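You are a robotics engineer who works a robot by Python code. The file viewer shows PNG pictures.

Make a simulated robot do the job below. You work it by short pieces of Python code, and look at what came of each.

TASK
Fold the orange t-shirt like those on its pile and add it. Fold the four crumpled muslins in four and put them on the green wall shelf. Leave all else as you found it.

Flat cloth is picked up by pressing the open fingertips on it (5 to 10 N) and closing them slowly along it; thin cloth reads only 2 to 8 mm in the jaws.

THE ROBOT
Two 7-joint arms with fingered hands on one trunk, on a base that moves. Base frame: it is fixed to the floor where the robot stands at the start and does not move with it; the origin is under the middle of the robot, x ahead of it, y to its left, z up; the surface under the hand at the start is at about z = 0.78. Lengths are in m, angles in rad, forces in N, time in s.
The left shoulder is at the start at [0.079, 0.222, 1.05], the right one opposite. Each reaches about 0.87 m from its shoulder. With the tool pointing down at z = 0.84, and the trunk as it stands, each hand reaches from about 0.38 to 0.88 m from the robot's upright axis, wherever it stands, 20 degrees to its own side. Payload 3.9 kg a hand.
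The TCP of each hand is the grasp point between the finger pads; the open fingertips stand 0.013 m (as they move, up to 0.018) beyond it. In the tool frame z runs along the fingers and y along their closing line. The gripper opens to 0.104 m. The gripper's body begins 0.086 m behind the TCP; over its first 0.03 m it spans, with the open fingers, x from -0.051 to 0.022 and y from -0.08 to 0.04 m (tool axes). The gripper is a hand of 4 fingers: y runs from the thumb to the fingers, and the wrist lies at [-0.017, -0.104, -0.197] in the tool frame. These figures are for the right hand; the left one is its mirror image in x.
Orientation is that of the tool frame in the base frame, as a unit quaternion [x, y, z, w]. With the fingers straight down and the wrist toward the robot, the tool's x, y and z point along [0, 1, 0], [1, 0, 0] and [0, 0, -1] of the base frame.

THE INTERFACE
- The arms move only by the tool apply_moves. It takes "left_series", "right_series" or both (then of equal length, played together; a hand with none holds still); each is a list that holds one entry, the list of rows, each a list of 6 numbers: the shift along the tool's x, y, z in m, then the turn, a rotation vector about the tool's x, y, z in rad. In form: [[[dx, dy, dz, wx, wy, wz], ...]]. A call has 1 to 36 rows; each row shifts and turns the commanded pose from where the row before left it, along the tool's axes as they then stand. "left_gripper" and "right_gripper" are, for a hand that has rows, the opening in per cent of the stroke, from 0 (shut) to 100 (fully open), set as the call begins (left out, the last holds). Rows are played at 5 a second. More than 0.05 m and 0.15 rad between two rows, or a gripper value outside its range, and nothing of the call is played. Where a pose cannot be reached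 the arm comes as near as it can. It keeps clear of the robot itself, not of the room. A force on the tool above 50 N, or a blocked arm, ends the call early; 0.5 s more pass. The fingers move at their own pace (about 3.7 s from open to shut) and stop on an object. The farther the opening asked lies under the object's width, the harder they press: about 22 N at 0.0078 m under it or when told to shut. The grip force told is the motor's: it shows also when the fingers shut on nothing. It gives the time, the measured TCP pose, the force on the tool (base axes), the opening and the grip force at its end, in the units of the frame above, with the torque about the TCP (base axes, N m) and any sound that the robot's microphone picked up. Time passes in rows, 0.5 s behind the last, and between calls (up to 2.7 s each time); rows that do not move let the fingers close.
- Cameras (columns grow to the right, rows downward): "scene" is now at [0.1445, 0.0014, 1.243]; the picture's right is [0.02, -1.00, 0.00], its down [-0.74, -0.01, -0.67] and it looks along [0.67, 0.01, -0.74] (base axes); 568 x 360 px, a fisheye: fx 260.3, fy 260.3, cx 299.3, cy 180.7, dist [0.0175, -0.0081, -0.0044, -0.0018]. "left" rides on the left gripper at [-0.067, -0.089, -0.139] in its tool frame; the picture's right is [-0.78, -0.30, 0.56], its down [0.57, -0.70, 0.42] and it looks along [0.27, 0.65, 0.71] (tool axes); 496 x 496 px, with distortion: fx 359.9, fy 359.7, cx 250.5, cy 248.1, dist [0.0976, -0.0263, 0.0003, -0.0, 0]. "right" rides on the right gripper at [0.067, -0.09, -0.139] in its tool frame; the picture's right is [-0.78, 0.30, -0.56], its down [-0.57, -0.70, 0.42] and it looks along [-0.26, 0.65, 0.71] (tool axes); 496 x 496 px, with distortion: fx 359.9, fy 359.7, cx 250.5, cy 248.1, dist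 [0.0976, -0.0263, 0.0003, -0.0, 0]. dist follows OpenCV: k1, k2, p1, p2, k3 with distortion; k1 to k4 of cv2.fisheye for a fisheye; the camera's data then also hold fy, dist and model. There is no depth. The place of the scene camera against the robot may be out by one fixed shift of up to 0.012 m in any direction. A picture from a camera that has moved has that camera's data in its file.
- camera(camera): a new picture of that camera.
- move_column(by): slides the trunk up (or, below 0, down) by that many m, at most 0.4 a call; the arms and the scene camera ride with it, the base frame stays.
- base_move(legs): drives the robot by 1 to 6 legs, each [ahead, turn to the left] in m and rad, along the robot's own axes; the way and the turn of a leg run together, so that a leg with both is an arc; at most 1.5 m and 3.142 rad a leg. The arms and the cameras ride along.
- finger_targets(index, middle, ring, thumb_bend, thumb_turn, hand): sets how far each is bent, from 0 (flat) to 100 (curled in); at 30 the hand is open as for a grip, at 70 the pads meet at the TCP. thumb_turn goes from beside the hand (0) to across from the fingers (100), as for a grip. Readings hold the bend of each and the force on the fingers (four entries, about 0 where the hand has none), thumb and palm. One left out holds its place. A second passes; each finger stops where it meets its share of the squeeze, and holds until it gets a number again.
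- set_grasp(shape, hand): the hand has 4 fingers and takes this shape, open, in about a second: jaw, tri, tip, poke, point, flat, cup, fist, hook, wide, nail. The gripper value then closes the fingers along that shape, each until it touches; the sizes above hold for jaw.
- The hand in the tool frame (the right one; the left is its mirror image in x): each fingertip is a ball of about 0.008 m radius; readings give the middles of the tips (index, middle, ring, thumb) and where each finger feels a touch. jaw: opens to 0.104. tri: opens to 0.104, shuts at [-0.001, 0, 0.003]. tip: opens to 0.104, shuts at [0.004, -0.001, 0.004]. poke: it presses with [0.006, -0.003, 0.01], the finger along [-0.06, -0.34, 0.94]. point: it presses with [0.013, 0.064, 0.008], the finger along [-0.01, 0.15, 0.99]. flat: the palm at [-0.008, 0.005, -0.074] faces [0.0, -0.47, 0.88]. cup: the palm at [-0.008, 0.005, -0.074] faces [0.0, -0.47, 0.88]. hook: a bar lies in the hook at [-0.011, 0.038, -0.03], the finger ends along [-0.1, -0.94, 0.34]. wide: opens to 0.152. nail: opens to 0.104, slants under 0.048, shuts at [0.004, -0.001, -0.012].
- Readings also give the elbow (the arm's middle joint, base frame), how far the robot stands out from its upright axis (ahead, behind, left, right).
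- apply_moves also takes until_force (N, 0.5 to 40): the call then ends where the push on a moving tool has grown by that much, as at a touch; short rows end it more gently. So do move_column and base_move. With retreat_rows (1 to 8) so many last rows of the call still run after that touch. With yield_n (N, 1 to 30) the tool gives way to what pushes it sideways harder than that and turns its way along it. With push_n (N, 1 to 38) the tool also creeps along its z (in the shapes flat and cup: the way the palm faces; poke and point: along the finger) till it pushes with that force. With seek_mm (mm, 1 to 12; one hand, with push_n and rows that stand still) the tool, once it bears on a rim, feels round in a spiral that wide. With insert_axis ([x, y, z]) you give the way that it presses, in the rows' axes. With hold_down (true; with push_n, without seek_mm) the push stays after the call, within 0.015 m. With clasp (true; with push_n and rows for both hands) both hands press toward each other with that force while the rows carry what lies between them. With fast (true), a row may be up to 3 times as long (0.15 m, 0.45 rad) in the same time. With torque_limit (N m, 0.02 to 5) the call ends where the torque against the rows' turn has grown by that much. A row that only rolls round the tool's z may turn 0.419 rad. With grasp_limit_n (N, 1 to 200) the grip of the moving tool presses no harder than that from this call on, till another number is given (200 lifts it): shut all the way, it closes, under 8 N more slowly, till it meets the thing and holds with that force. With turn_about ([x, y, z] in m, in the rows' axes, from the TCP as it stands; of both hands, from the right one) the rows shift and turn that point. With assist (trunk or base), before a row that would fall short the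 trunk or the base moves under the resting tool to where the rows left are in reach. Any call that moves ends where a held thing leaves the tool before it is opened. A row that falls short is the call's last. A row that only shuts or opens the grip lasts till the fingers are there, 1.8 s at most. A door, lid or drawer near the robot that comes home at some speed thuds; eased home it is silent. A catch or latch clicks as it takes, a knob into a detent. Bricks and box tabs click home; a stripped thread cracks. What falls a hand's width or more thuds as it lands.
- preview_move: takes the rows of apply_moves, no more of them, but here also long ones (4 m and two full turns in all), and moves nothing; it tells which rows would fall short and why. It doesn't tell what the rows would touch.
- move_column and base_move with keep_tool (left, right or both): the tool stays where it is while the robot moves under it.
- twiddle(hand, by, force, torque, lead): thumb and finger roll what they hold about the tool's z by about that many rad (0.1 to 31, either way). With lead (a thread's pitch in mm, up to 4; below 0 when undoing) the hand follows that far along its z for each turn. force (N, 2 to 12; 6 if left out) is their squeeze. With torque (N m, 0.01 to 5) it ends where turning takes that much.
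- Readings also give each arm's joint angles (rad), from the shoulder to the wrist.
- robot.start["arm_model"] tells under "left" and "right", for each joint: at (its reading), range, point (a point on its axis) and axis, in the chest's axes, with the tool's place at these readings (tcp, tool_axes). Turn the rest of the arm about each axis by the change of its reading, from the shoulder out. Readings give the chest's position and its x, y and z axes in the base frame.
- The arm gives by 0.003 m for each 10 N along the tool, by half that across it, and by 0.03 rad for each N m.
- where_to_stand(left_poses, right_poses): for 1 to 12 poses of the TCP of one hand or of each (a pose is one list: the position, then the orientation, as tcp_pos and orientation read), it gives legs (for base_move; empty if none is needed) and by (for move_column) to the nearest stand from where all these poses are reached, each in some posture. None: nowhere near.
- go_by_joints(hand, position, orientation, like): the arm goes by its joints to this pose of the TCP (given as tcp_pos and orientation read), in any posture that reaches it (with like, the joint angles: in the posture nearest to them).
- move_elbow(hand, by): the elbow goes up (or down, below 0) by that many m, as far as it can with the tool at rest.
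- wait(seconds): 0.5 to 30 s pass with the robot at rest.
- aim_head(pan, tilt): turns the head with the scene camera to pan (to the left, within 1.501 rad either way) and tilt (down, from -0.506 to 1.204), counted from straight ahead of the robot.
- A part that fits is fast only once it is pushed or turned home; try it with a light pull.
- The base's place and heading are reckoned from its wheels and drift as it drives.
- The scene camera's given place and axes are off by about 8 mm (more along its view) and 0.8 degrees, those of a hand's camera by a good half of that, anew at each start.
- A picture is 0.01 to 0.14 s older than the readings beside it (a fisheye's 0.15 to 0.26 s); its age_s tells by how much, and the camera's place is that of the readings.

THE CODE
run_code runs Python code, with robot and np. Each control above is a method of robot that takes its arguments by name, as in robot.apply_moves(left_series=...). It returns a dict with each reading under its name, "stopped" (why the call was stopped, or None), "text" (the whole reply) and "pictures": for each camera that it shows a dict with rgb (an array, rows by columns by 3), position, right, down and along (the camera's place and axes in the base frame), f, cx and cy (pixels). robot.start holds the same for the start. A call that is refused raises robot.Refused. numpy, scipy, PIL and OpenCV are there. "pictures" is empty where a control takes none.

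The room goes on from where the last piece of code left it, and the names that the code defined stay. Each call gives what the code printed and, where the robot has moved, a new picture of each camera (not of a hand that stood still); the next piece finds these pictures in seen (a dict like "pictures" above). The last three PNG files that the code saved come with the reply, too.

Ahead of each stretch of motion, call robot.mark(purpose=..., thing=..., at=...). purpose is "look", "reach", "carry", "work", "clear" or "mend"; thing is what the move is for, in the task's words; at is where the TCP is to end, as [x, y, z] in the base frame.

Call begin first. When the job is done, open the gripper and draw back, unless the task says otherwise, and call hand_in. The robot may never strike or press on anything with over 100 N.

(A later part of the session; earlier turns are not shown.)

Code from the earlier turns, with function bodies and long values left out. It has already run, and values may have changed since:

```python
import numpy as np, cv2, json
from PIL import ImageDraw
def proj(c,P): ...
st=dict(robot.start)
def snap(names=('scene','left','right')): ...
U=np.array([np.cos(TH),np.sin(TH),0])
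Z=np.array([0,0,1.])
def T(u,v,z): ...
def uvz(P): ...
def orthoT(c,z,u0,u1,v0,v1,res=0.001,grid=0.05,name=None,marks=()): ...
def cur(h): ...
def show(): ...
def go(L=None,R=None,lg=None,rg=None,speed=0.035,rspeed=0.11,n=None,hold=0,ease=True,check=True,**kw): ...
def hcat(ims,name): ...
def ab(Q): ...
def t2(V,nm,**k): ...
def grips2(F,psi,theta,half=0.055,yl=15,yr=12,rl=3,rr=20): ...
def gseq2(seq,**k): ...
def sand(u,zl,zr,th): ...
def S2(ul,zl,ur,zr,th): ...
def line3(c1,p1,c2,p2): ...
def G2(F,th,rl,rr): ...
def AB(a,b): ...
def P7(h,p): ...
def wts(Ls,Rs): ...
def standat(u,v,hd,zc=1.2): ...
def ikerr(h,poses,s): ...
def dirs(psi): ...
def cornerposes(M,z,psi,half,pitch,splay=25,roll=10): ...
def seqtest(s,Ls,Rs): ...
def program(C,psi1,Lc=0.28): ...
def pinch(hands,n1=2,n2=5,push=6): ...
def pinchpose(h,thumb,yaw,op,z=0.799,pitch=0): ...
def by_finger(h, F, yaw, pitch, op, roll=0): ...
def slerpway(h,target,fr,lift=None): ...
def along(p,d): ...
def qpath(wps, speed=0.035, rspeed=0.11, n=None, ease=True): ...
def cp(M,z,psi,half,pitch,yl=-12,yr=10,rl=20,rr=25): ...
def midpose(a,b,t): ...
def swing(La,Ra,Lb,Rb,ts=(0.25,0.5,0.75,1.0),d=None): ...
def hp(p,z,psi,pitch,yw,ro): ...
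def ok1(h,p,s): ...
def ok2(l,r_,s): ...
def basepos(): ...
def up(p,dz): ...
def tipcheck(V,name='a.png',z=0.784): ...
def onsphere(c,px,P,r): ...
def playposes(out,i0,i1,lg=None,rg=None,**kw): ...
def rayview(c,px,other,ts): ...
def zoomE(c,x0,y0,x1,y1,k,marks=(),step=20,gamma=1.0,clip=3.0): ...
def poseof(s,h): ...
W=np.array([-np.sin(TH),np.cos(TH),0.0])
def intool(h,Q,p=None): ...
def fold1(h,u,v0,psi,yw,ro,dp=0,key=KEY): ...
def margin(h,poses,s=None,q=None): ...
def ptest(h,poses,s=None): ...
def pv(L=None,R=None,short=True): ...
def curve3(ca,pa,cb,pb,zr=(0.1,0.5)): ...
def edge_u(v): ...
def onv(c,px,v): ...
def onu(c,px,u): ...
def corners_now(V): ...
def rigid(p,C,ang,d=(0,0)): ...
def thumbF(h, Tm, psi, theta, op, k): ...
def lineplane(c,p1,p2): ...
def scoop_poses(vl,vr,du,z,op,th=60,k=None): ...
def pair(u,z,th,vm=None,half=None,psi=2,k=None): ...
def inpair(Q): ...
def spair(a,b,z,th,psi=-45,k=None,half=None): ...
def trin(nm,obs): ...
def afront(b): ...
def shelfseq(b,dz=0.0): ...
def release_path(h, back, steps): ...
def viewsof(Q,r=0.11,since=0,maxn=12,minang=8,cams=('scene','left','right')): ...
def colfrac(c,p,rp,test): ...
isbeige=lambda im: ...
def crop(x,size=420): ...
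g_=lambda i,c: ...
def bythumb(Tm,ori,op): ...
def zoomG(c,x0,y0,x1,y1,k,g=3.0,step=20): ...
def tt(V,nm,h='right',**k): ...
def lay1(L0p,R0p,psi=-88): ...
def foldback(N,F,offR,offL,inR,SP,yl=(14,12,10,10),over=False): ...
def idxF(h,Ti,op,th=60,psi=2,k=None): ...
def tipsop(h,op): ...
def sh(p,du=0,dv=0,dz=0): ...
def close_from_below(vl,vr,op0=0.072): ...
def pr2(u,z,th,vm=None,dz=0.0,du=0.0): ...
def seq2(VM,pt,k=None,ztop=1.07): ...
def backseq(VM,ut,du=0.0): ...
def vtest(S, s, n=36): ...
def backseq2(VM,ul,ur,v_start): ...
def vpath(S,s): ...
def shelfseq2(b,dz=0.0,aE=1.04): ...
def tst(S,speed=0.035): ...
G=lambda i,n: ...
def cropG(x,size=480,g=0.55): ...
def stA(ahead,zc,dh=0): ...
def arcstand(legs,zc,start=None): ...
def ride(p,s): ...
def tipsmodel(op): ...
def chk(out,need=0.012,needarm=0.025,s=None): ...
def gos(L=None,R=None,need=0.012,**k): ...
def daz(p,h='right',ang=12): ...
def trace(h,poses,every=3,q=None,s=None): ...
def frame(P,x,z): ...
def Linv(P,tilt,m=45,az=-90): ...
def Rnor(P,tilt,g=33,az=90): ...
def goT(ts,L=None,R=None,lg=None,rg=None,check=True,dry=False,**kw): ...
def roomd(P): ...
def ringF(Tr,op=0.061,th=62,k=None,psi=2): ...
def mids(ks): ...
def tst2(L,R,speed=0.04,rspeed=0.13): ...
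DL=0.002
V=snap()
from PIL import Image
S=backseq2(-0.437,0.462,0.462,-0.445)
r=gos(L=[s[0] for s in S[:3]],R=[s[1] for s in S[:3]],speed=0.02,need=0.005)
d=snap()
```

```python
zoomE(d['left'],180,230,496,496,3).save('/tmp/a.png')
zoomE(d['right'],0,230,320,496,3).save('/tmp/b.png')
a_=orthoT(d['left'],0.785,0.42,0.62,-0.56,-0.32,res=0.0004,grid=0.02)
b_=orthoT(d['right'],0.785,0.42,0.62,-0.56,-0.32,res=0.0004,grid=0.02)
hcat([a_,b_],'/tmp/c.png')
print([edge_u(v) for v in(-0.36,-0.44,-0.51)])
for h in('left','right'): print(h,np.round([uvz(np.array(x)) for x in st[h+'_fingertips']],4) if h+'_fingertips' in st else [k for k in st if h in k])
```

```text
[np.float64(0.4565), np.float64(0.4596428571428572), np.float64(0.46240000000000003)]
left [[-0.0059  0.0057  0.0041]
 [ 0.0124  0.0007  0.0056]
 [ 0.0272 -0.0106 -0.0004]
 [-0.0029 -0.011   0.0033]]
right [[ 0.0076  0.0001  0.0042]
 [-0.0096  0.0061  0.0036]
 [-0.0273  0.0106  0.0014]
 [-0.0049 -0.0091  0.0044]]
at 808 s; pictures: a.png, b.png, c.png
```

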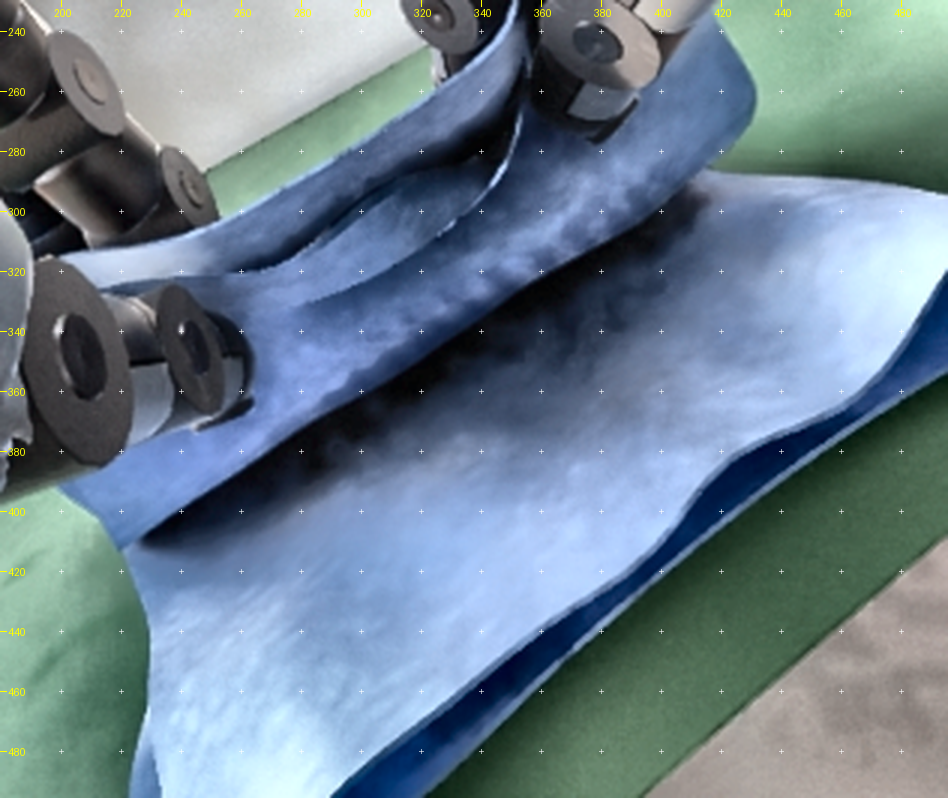

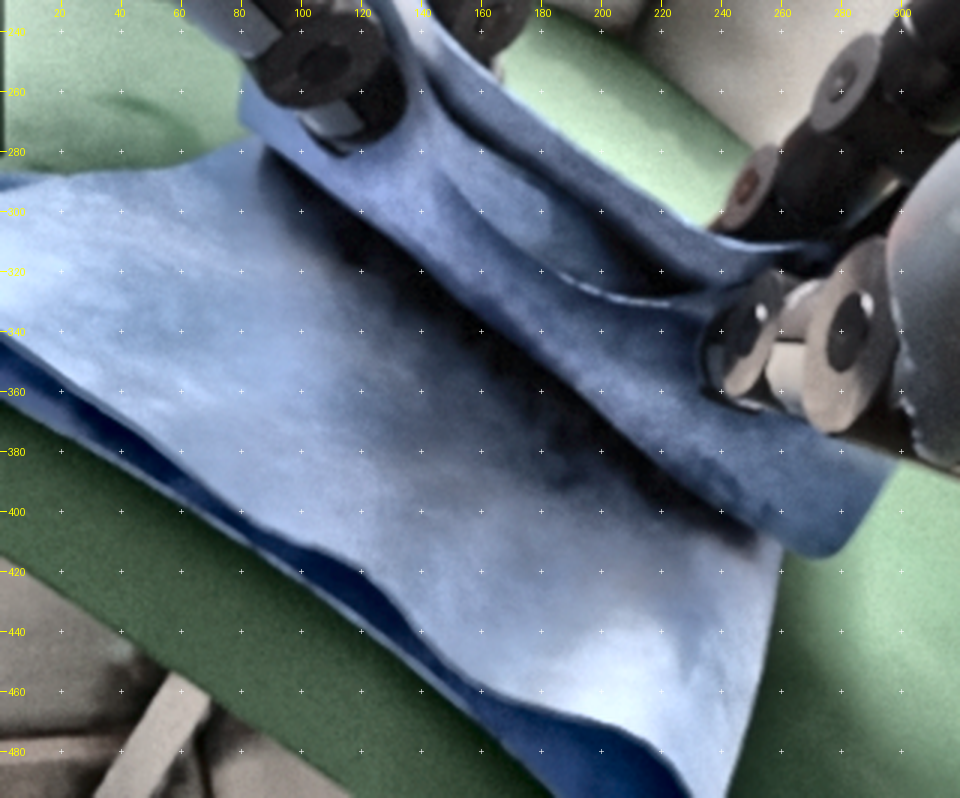

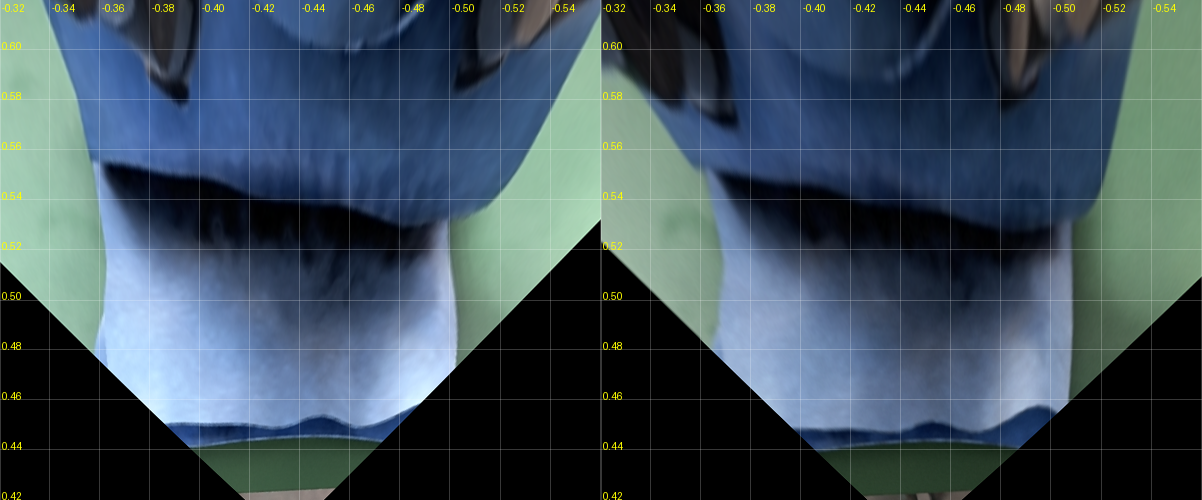

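```python
p1=pr2(0.490,0.812,40,-0.436,dz=DL*0.5); p2=pr2(0.488,0.795,38,-0.436,dz=DL*0.5)
r=go(L=[p1[0],p2[0]],R=[p1[1],p2[1]],speed=0.005,ease=False,until_force=2.5)
print(r['stopped']); show()
d=snap()
```

```text
STOPPED: stopped in row 8 (right hand): the force on the tool changed by as much as was asked; the commanded pose now lies on the row's line, as far along as the tool got
stopped in row 8 (right hand): the force on the tool changed by as much as was asked; the commanded pose now lies on the row's line, as far along as the tool got
left [  0.4872  -0.3954   0.7994 -17.5167  41.4178  -4.5554] F [1.2, -0.8, 0.6] open 0.0 grip 21.9 ff [0.1, 0.0, 0.0, 0.0, 0.1, 0.1] elb [ 0.154 -0.019  1.029] q [-0.166, 0.225, -0.747, 1.658, 1.723, 0.702, -1.461]
right [ 0.4911 -0.4757  0.8009 15.0154 40.6002  8.9331] F [-0.2, 0.4, 1.2] open 0.0 grip 21.7 ff [0.1, 0.0, 0.1, 0.0, 0.0, 0.0] elb [-0.001 -0.537  1.028] q [-0.04, 0.215, -0.483, 1.185, -0.726, 0.459, 0.911]
clock 810.3 chest [0.1073, -0.2306, 1.3144] base [0.1078, -0.2321, -0.014]
at 810 s; pictures: scene, right, left
```

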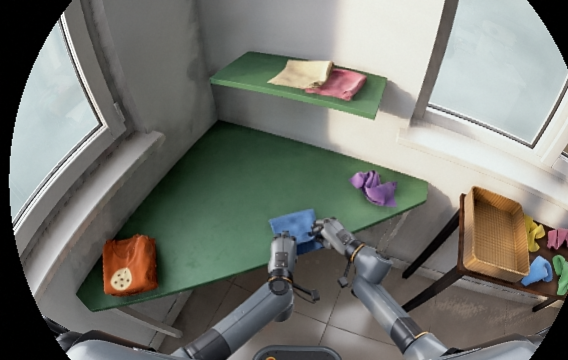

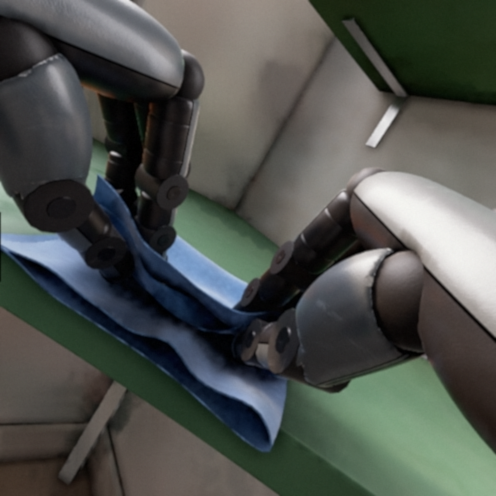

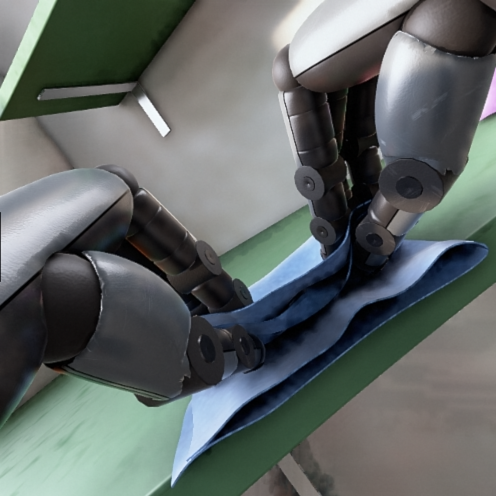

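```python
cl,cr=np.array(cur('left')),np.array(cur('right'))
L=[sh(cl,0,0,-0.002),sh(cl,-0.008,0,-0.0022),sh(cl,-0.016,0,-0.0022)]
R=[sh(cr,0,0,-0.0013),sh(cr,-0.008,0,-0.0015),sh(cr,-0.017,0,-0.0015)]
r=goT([0.4,0.9,1.4],L=L,R=R,until_force=12)
print(r['stopped']); show()
d=snap()
a_=orthoT(d['left'],0.785,0.40,0.60,-0.56,-0.32,res=0.0004,grid=0.02)
b_=orthoT(d['right'],0.785,0.40,0.60,-0.56,-0.32,res=0.0004,grid=0.02)
hcat([a_,b_],'/tmp/c.png')
```

```text
None
left [  0.4712  -0.3954   0.799  -17.5702  41.5227  -4.6276] F [1.9, -0.3, 3.5] open 0.0 grip 21.6 ff [0.1, 0.0, 0.0, 0.0, 0.1, 0.1] elb [ 0.146 -0.016  1.03 ] q [-0.194, 0.223, -0.773, 1.672, 1.689, 0.723, -1.449]
right [ 0.4742 -0.4758  0.8002 15.0233 40.7458  8.8775] F [0.0, 0.6, 3.1] open 0.0 grip 22.0 ff [0.0, 0.0, 0.0, 0.1, 0.0, 0.0] elb [-0.018 -0.536  1.029] q [-0.091, 0.232, -0.482, 1.232, -0.728, 0.466, 0.904]
clock 812.8 chest [0.1067, -0.2303, 1.3147] base [0.1078, -0.2321, -0.013]
at 813 s; pictures: scene, right, left, c.png
```

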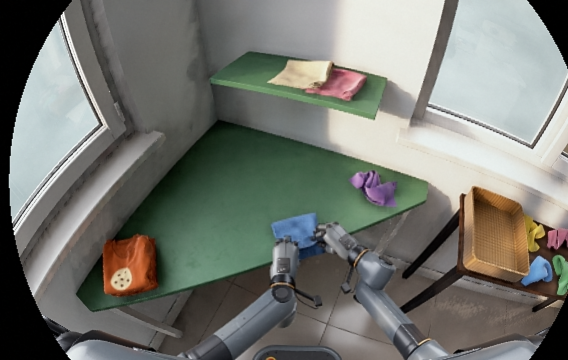

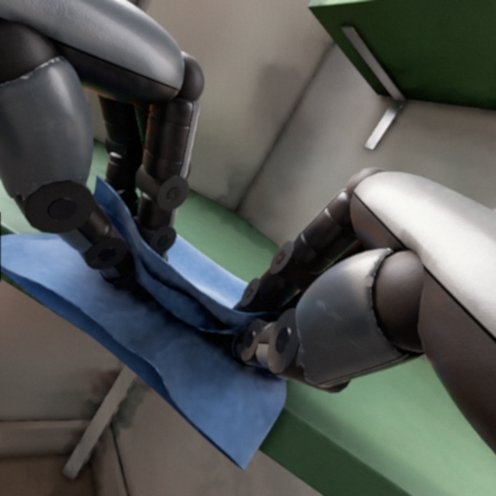

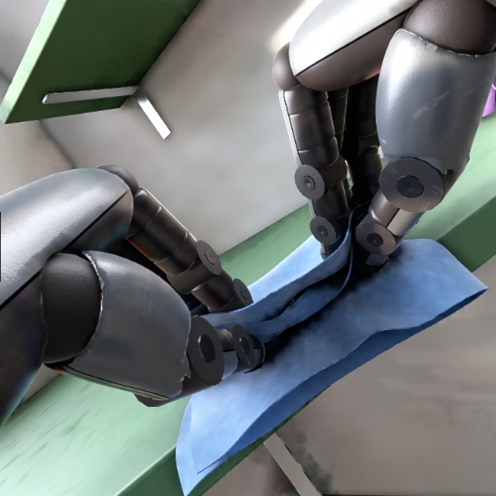

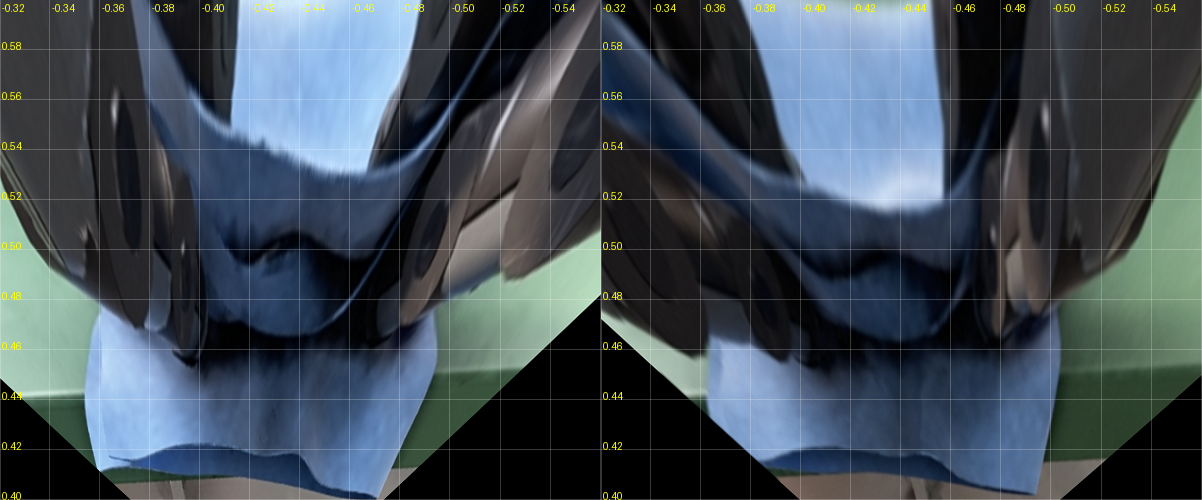

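```python
t2(d,'lower right corner',right=(243,467),left=(487,289))
for Q,e in curve3(d['right'],[(30,305),(80,340),(130,378),(180,418),(220,450)],d['left'],[(187,495),(215,470),(250,445),(300,410),(350,378),(400,345),(450,313),(487,289)]): print(np.round(Q,3),round(e,1))
P=[pr2(0.468,0.806,42,-0.435,dz=DL*0.5),pr2(0.456,0.807,49,-0.435,dz=DL*0.5),pr2(0.4505,0.803,53,-0.435,dz=DL*0.5)]
r=goT([0.4,0.9,1.4],L=[p[0] for p in P],R=[p[1] for p in P])
print(r['stopped']); show()
d=snap()
```

```text
lower right corner [ 0.4546 -0.5039  0.7495] [[np.float64(0.4), np.float64(-1.1)], [np.float64(0.9), np.float64(0.6)]]
[ 0.397 -0.411  0.792] 0.2
[ 0.411 -0.425  0.782] 0.1
[ 0.419 -0.446  0.775] 0.3
[ 0.426 -0.469  0.77 ] 0.1
[ 0.431 -0.489  0.765] 0.1
None
left [  0.4487  -0.3945   0.8019 -23.5082  54.9203   3.9628] F [2.4, -2.8, 0.4] open 0.0 grip 22.1 ff [0.1, 0.0, 0.0, 0.0, 0.0, 0.0] elb [ 0.152 -0.027  1.027] q [-0.148, 0.209, -0.956, 1.487, 1.3, 0.998, -1.178]
right [ 0.4512 -0.4756  0.803  18.4654 54.5891  3.294 ] F [-1.3, 2.4, 0.3] open 0.0 grip 22.0 ff [0.0, 0.0, 0.0, 0.1, 0.0, 0.0] elb [-0.024 -0.497  1.025] q [-0.162, 0.099, -0.349, 1.119, -0.621, 0.785, 0.564]
clock 817.6 chest [0.1075, -0.2304, 1.3144] base [0.1078, -0.2321, -0.014]
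at 818 s; pictures: scene, right, left
```

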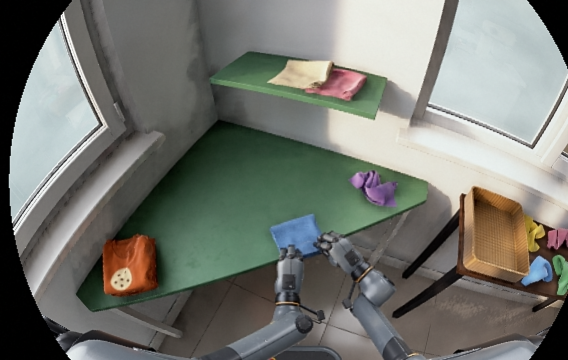

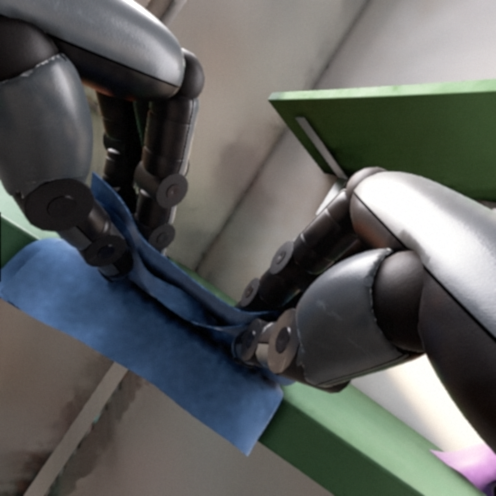

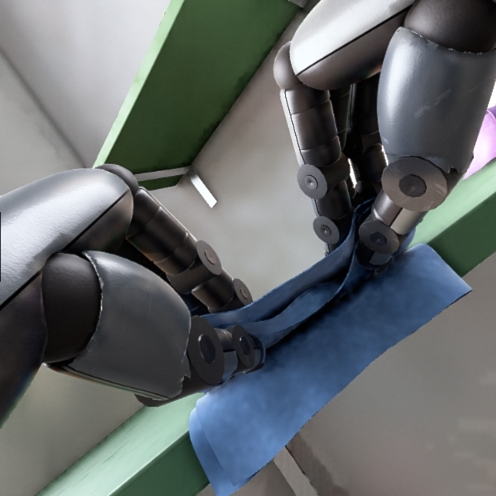

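```python
t2(d,'lower right corner',right=(248,456),left=(471,289))
zoomE(d['left'],170,200,496,496,3).save('/tmp/a.png')
zoomE(d['right'],0,200,320,496,3).save('/tmp/b.png')
for Q,e in curve3(d['right'],[(5,300),(40,320),(80,342),(130,370),(180,408),(220,435)],d['scene'],[(272,258),(290,256),(310,252),(325,248)]): pass
orthoT(d['scene'],0.79,0.38,0.70,-0.60,-0.28,res=0.0005,grid=0.02,name='/tmp/o.png')
```

```text
lower right corner [ 0.4639 -0.506   0.7473] [[np.float64(0.0), np.float64(-1.3)], [np.float64(1.2), np.float64(0.3)]]
at 818 s; pictures: a.png, b.png, o.png
```

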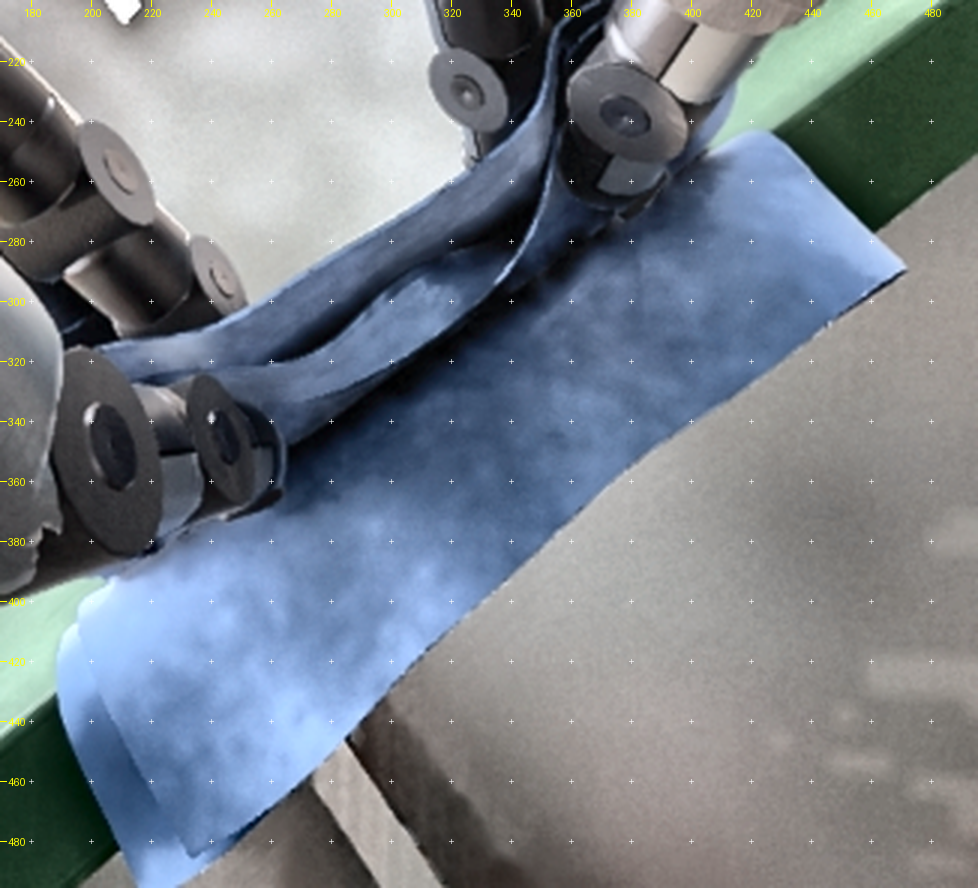

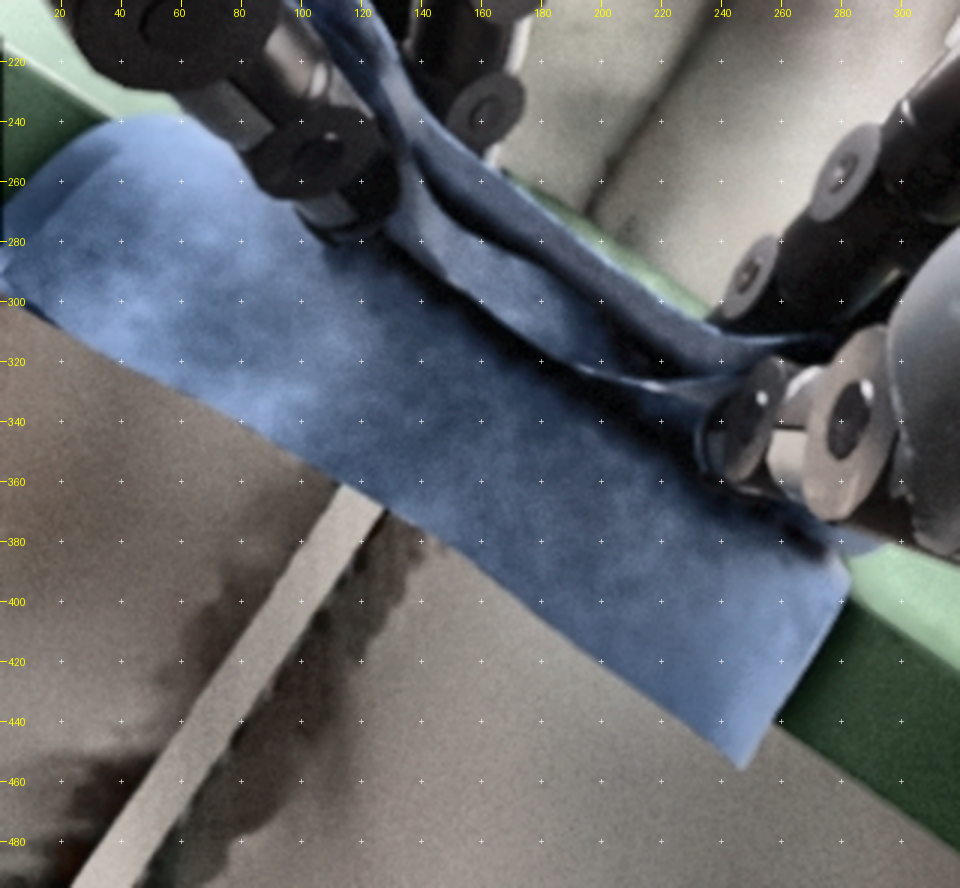

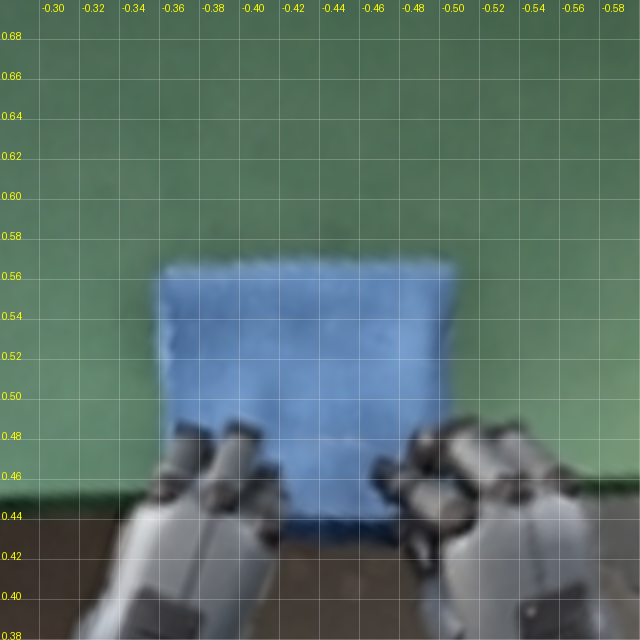

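```python
for h in('left','right'): print(h,np.round(along(cur(h),[0,-0.009,0.002]),4))
vl,vr=-0.386,-0.481
tl=along(cur('left'),[0,-0.009,0.002]); tr=along(cur('right'),[0,-0.009,0.002])
steps=((-0.018,0.794,0.009,54),(-0.035,0.793,0.026,56),(-0.055,0.782,0.043,58),(-0.061,0.757,0.057,60),(-0.048,0.735,0.068,60),(-0.025,0.731,0.071,60),(0.0,0.731,0.071,60))
w=[0,0.1,0.5,0.9,1,1,1]
S=[scoop_poses(tl[1]+(vl-tl[1])*k,tr[1]+(vr-tr[1])*k,du,z,op,th) for k,(du,z,op,th) in zip(w,steps)]
ts=[0.4,1,1.6,2,2.4,2.8,3.2]
out=goT(ts,L=[s[0] for s in S],R=[s[1] for s in S],dry=True)
print(chk(out,0.0))
print(np.round(S[0][0],4),np.round(S[0][1],4))
```

```text
left [  0.4455  -0.393    0.7934 -23.5082  54.9203   3.9628]
right [ 0.4477 -0.4767  0.7945 18.4654 54.5891  3.294 ]
['every row is in reach']
[]
[  0.4452  -0.3956   0.8063 -24.0416  55.6828   4.4143] [ 0.4487 -0.4748  0.8063 19.1601 55.7478  2.9286]
at 818 s; pictures: scene
```

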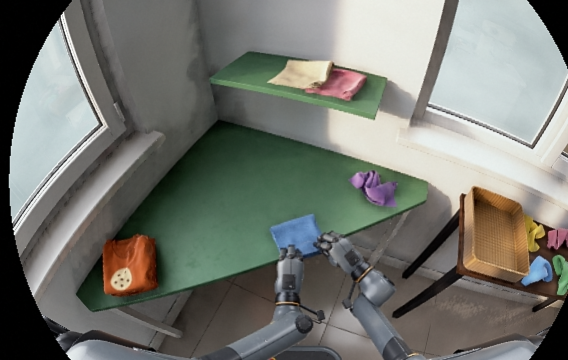

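```python
robot.mark(purpose='reach',thing='blue muslin',at=list(T(*S[-1][1][:3])))
r=goT(ts,L=[s[0] for s in S],R=[s[1] for s in S],lg=68,rg=68)
print(r['stopped']); show()
d=snap()
orthoT(d['scene'],0.79,0.38,0.70,-0.60,-0.28,res=0.0005,grid=0.02,name='/tmp/o.png')
```

```text
None
left [  0.4749  -0.3953   0.7698 -28.6395  60.7866   9.7904] F [0.7, 0.3, 0.4] open 0.0693 grip 0.0 ff [0.0, 0.1, 0.0, 0.0, 0.0, 0.0] elb [ 0.184 -0.07   1.024] q [0.003, 0.112, -0.997, 1.115, 1.18, 1.155, -0.963]
right [ 0.4805 -0.474   0.7705 22.2867 61.4589 -0.4306] F [0.2, -0.4, 0.3] open 0.0714 grip 0.1 ff [0.1, 0.1, 0.0, 0.1, 0.1, 0.1] elb [ 0.056 -0.509  1.029] q [0.103, 0.049, -0.419, 0.653, -0.337, 1.054, 0.304]
clock 822.2 chest [0.1073, -0.2304, 1.3143] base [0.1078, -0.2321, -0.014]
at 822 s; pictures: scene, right, left, o.png
```

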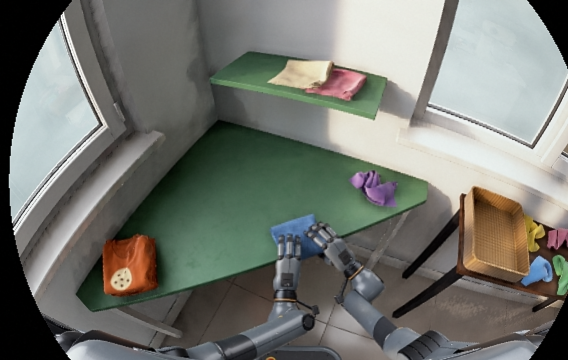

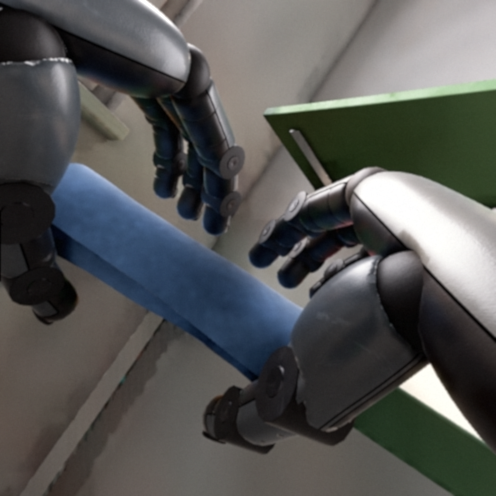

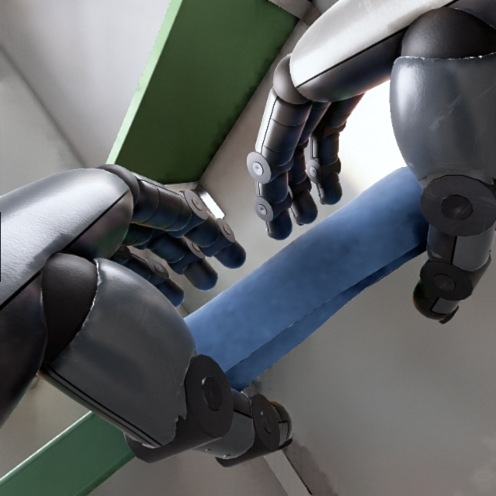

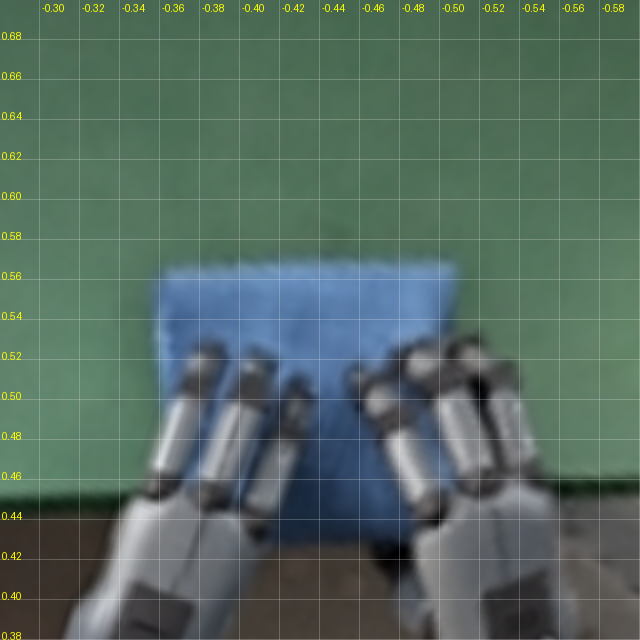

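```python
steps=((0.011,0.732,0.071),(0.012,0.7415,0.071),(0.001,0.7435,0.071),(-0.008,0.750,0.071),(-0.013,0.759,0.071),(-0.014,0.767,0.071))
S=[scoop_poses(vl,vr,du,z,op,60) for du,z,op in steps]
r=goT([0.4,0.8,1.2,1.6,2.0,2.4],L=[s[0] for s in S],R=[s[1] for s in S],until_force=5)
print(r['stopped']); show()
d=snap()
hcat([zoomE(d['left'],150,120,496,496,2),zoomE(d['right'],0,120,346,496,2)],'/tmp/a.png')
```

```text
None
left [  0.4612  -0.3959   0.8073 -28.7405  60.8474   9.9497] F [0.8, -0.1, 0.4] open 0.0709 grip 0.1 ff [0.0, 0.0, 0.0, 0.0, 0.1, 0.0] elb [ 0.167 -0.039  1.026] q [-0.087, 0.19, -0.988, 1.372, 1.203, 1.093, -1.107]
right [ 0.4654 -0.4728  0.8071 22.0999 61.4547 -0.6174] F [0.2, -0.3, 0.1] open 0.0716 grip 0.0 ff [0.1, 0.0, 0.0, 0.1, 0.1, 0.0] elb [ 0.002 -0.507  1.025] q [-0.07, 0.11, -0.421, 0.99, -0.415, 0.913, 0.387]
clock 825.2 chest [0.1073, -0.2303, 1.3147] base [0.1078, -0.2321, -0.013]
at 825 s; pictures: scene, right, left, a.png
```

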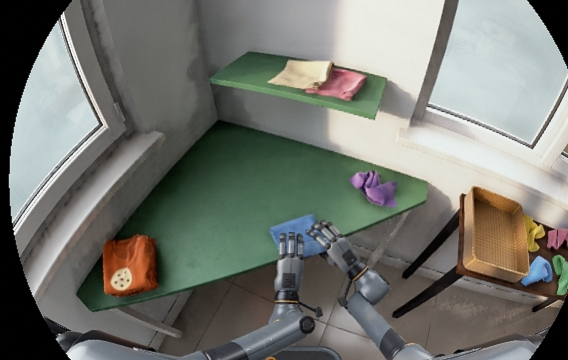

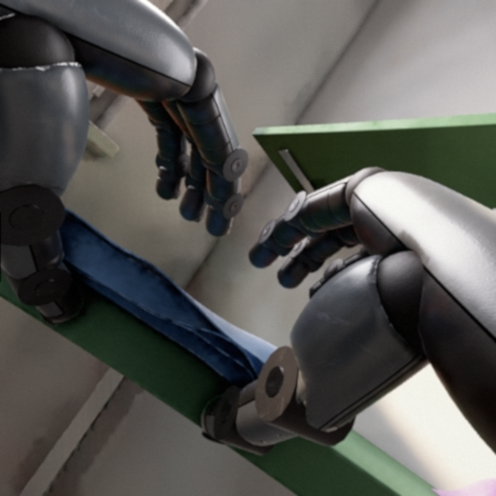

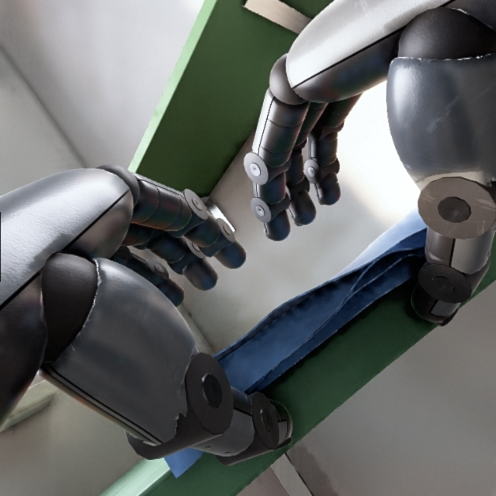

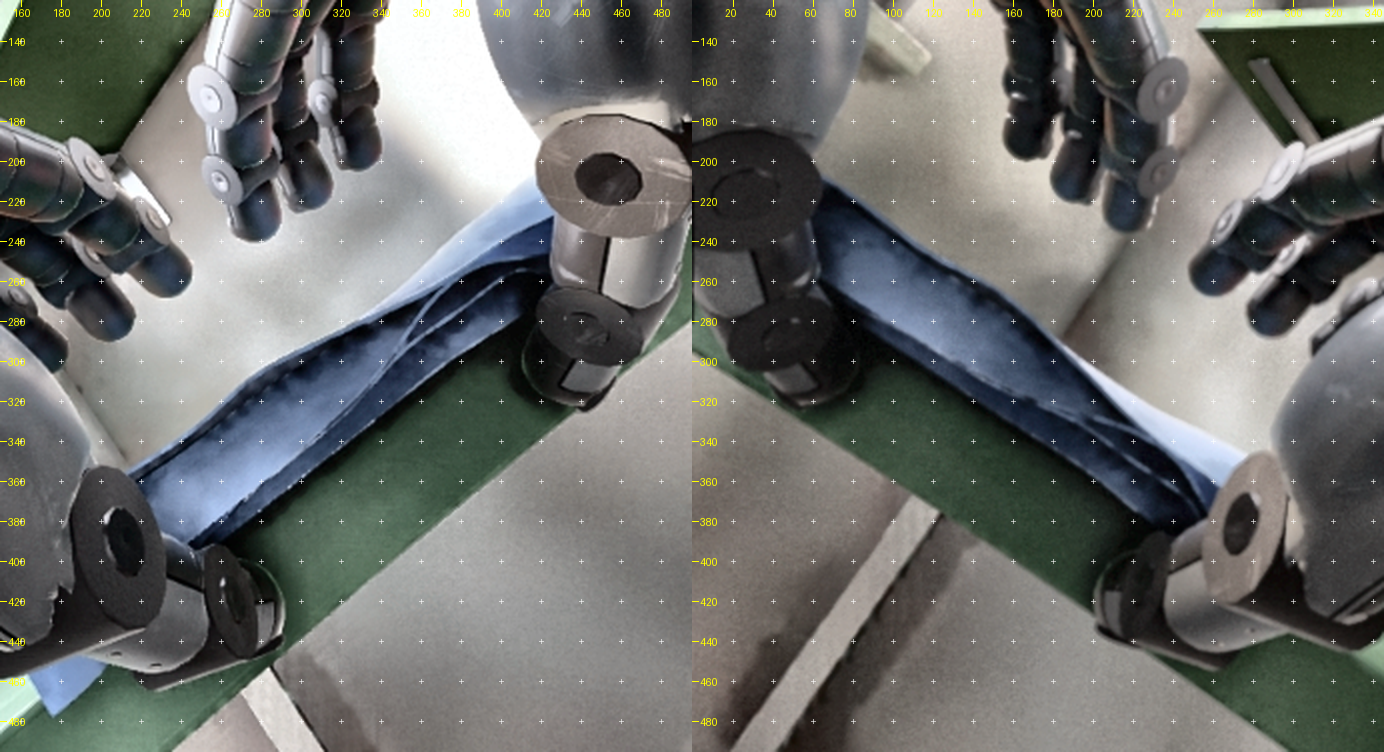

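```python
steps=((-0.0128,0.773,0.053),(-0.0125,0.778,0.031),(-0.012,0.783,0.009),(-0.012,0.785,0),(-0.012,0.785,0))
S=[scoop_poses(vl,vr,du,z,op,60) for du,z,op in steps]
r=goT([0.6,1.4,2.2,2.6,3.0],L=[s[0] for s in S],R=[s[1] for s in S],lg=0,rg=0)
print(r['stopped']); show()
d=snap()
hcat([zoomE(d['left'],150,120,496,496,2),zoomE(d['right'],0,120,346,496,2)],'/tmp/a.png')
orthoT(d['scene'],0.79,0.38,0.70,-0.60,-0.28,res=0.0005,grid=0.02,name='/tmp/o.png')
```

```text
None
left [  0.4473  -0.3882   0.7944 -28.6757  60.925    9.8248] F [1.4, -1.3, 1.0] open 0.0 grip 22.2 ff [0.0, 0.1, 0.0, 0.1, 0.1, 0.0] elb [ 0.161 -0.039  1.026] q [-0.099, 0.185, -1.012, 1.325, 1.175, 1.134, -1.065]
right [ 0.4513 -0.4803  0.7944 22.2413 61.5681 -0.6484] F [0.3, 1.1, 1.8] open 0.0 grip 22.2 ff [0.0, 0.0, 0.1, 0.1, 0.0, 0.0] elb [ 0.002 -0.51   1.025] q [-0.07, 0.119, -0.417, 0.937, -0.398, 0.969, 0.368]
clock 828.5 chest [0.1071, -0.2304, 1.3148] base [0.1078, -0.2321, -0.013]
at 829 s; pictures: scene, right, left, a.png, o.png
```

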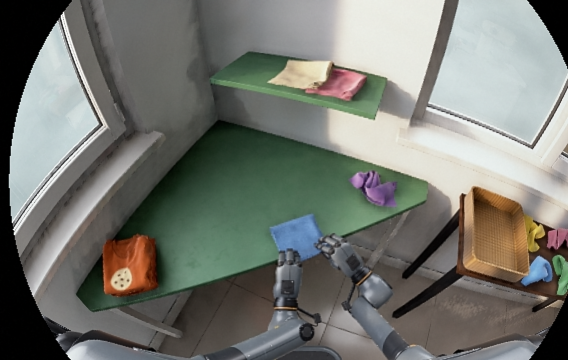

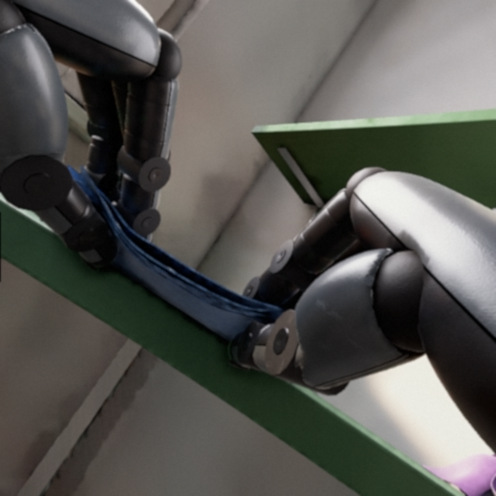

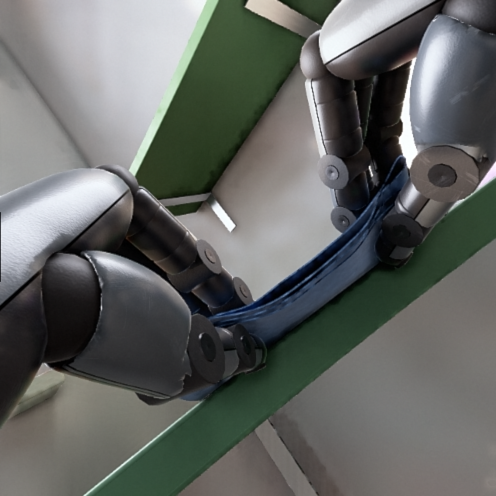

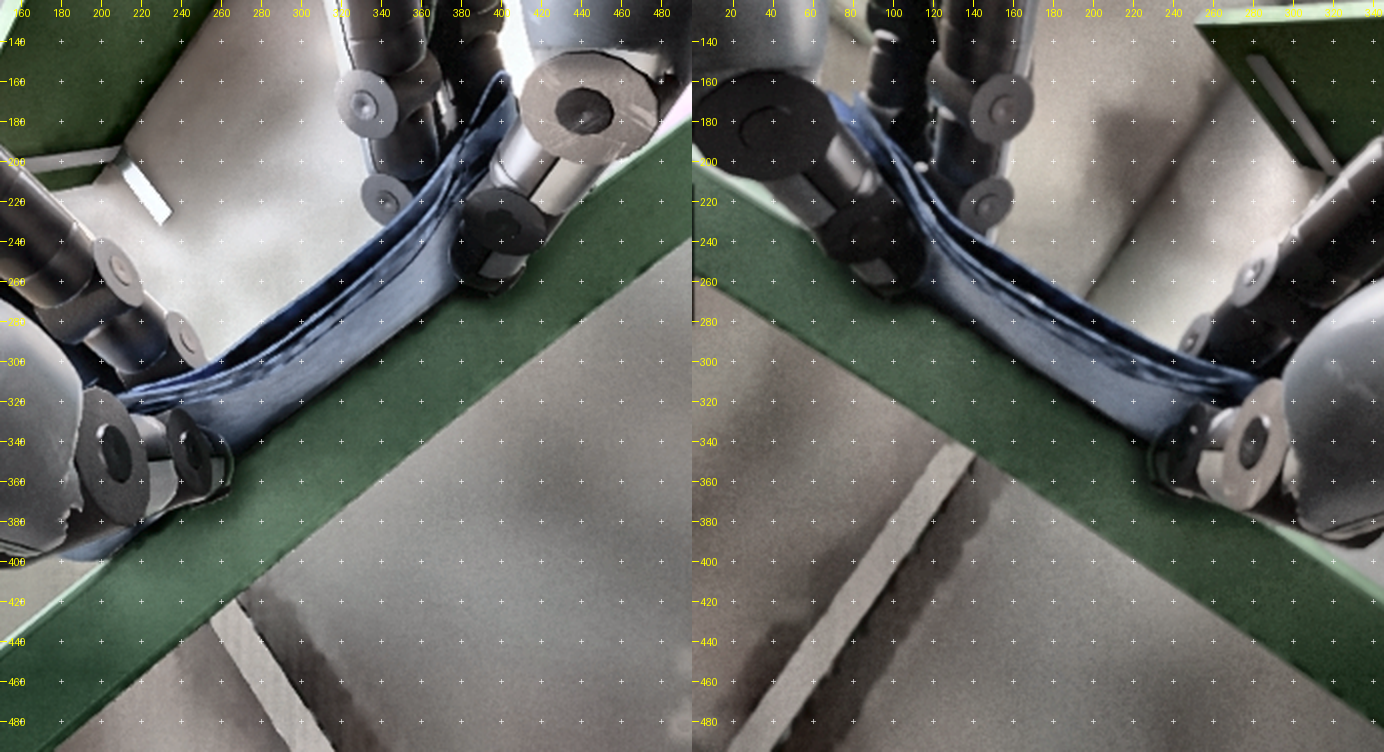

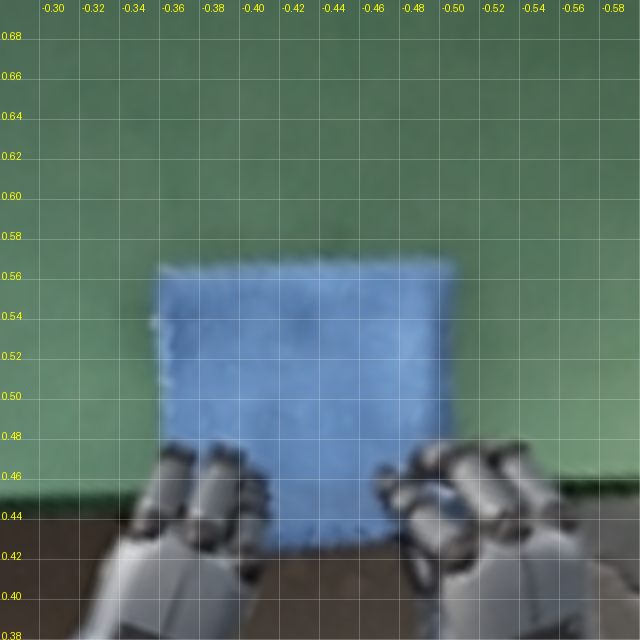

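```python
def orthoAB(c,z,a0,a1,b0,b1,res=0.001,grid=0.05):
    As=np.arange(a1,a0,-res); Bs=np.arange(b1,b0,-res); A,B=np.meshgrid(As,Bs,indexing='ij')
    u_=(A+B)/np.sqrt(2); v_=(B-A)/np.sqrt(2)
    uv=proj(c,u_[...,None]*U+v_[...,None]*W+z*Z).astype(np.float32)
    I=Image.fromarray(cv2.remap(c['rgb'],uv[...,0],uv[...,1],cv2.INTER_CUBIC)); d_=ImageDraw.Draw(I,'RGBA')
    for x in np.arange(np.ceil(a0/grid)*grid,a1,grid):
        r=(a1-x)/res; d_.line([(0,r),(len(Bs),r)],fill=(255,255,255,55)); d_.text((2,r-10),'%.2f'%x,fill=(255,255,0,255))
    for y in np.arange(np.ceil(b0/grid)*grid,b1,grid):
        r=(b1-y)/res; d_.line([(r,0),(r,len(As))],fill=(255,255,255,55)); d_.text((r+2,2),'%.2f'%y,fill=(255,255,0,255))
    return I
orthoAB(d['scene'],1.152,0.8,1.15,-0.12,0.5,res=0.0006).save('/tmp/o.png')
```

```text
at 829 s; pictures: o.png
```

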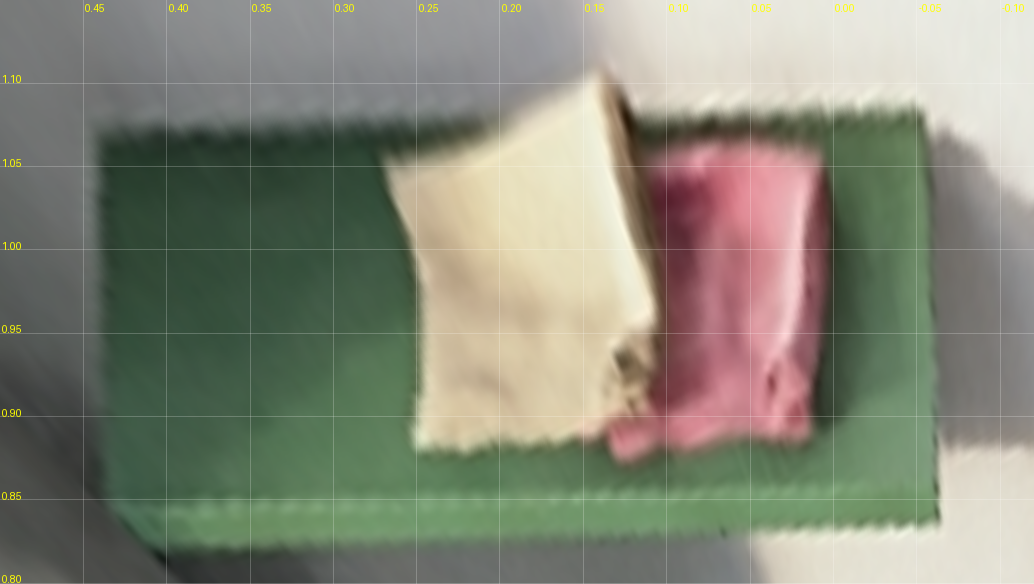

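```python
HALF=round(float(np.linalg.norm(np.array(cur('left')[:3])-np.array(cur('right')[:3])))/2-0.001,4); print(HALF)
b=0.34
def shelfB(b,da=-0.008,dz=0.0):
    app=[(0.76,b-0.03,1.19,54,-25),(0.79,b-0.01,1.28+dz,50,-36),(0.88,b,1.305+dz,44,-43),(1.02+da,b,1.293+dz,42,-43)]
    lay=[(1.03+da,b,1.268+dz,43,-43),(1.024+da,b,1.25+dz,44,-43),(1.004+da,b,1.239+dz,45,-43),(0.976+da,b,1.228+dz,45,-43),(0.948+da,b,1.206+dz,45,-43),(0.924+da,b,1.185+dz,45,-43),(0.914+da,b,1.172+dz,45,-43)]
    return [spair(*x) for x in app],[spair(*x) for x in lay]
A_,L_=shelfB(b)
print(st['text'][st['text'].find('stands out')-20:][:200])
for legs in ([[0.10,0]],[[0.14,0]],[[0.12,0.15]],[[0.14,0.3]],[[0.14,-0.15]],[[0,0.6],[0.13,0],[0,-0.6]],[[0,0.8],[0.16,0],[0,-0.9]]):
    s,bp=arcstand(legs,1.314)
    print(legs,bp,[ok2(*x,s) for x in (A_[0],A_[1],A_[3],L_[0],L_[-1])],margin('left',[x[0] for x in A_+L_],s),margin('right',[x[1] for x in A_+L_],s))
```

```text
0.0451
8, -0.2321, -0.013]
stands out: [0.52, 0.24, 0.33, 0.31]
chest position: [0.1071, -0.2304, 1.3148]
chest axes: [[0.9999, -0.0113, 0.0001], [0.0113, 0.9999, 0.0], [-0.0001, 0.0, 1.0]]
head pan, tilt: [
[[0.1, 0]] [  0.112  -0.291 -21.371] ['ok', 'ok', 'l0.009', 'l0.016', 'ok'] (np.float64(0.05), np.float64(0.01), np.float64(-0.003)) (np.float64(0.0), np.float64(0.01), np.float64(0.005))
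[[0.14, 0]] [  0.149  -0.306 -21.371] ['ok', 'ok', 'ok', 'ok', 'ok'] (np.float64(0.0), np.float64(0.1), np.float64(0.006)) (np.float64(0.0), np.float64(0.01), np.float64(0.005))
[[0.12, 0.15]] [  0.134  -0.29  -12.777] ['ok', 'ok', 'l0.019', 'l0.028', 'ok'] (np.float64(0.032), np.float64(0.01), np.float64(0.006)) (np.float64(0.0), np.float64(0.01), np.float64(0.005))
[[0.14, 0.3]] [ 0.155 -0.286 -4.182] ['ok', 'ok', 'l0.033', 'l0.041', 'ok'] (np.float64(0.052), np.float64(0.01), np.float64(-0.0)) (np.float64(0.0), np.float64(0.01), np.float64(0.005))
[[0.14, -0.15]] [  0.145  -0.316 -29.965] ['ok', 'ok', 'ok', 'ok', 'ok'] (np.float64(0.0), np.float64(0.2), np.float64(0.006)) (np.float64(0.0), np.float64(0.01), np.float64(0.005))
[[0, 0.6], [0.13, 0], [0, -0.6]] [  0.146  -0.226 -21.371] ['ok', 'ok', 'ok', 'ok', 'ok'] (np.float64(0.0), np.float64(0.01), np.float64(0.006)) (np.float64(0.0), np.float64(0.01), np.float64(0.005))
[[0, 0.8], [0.16, 0], [0, -0.9]] [  0.165  -0.189 -27.101] ['ok', 'ok', 'ok', 'ok', 'ok'] (np.float64(0.0), np.float64(0.01), np.float64(0.006)) (np.float64(0.0), np.float64(0.01), np.float64(0.005))
at 830 s; pictures: scene
```

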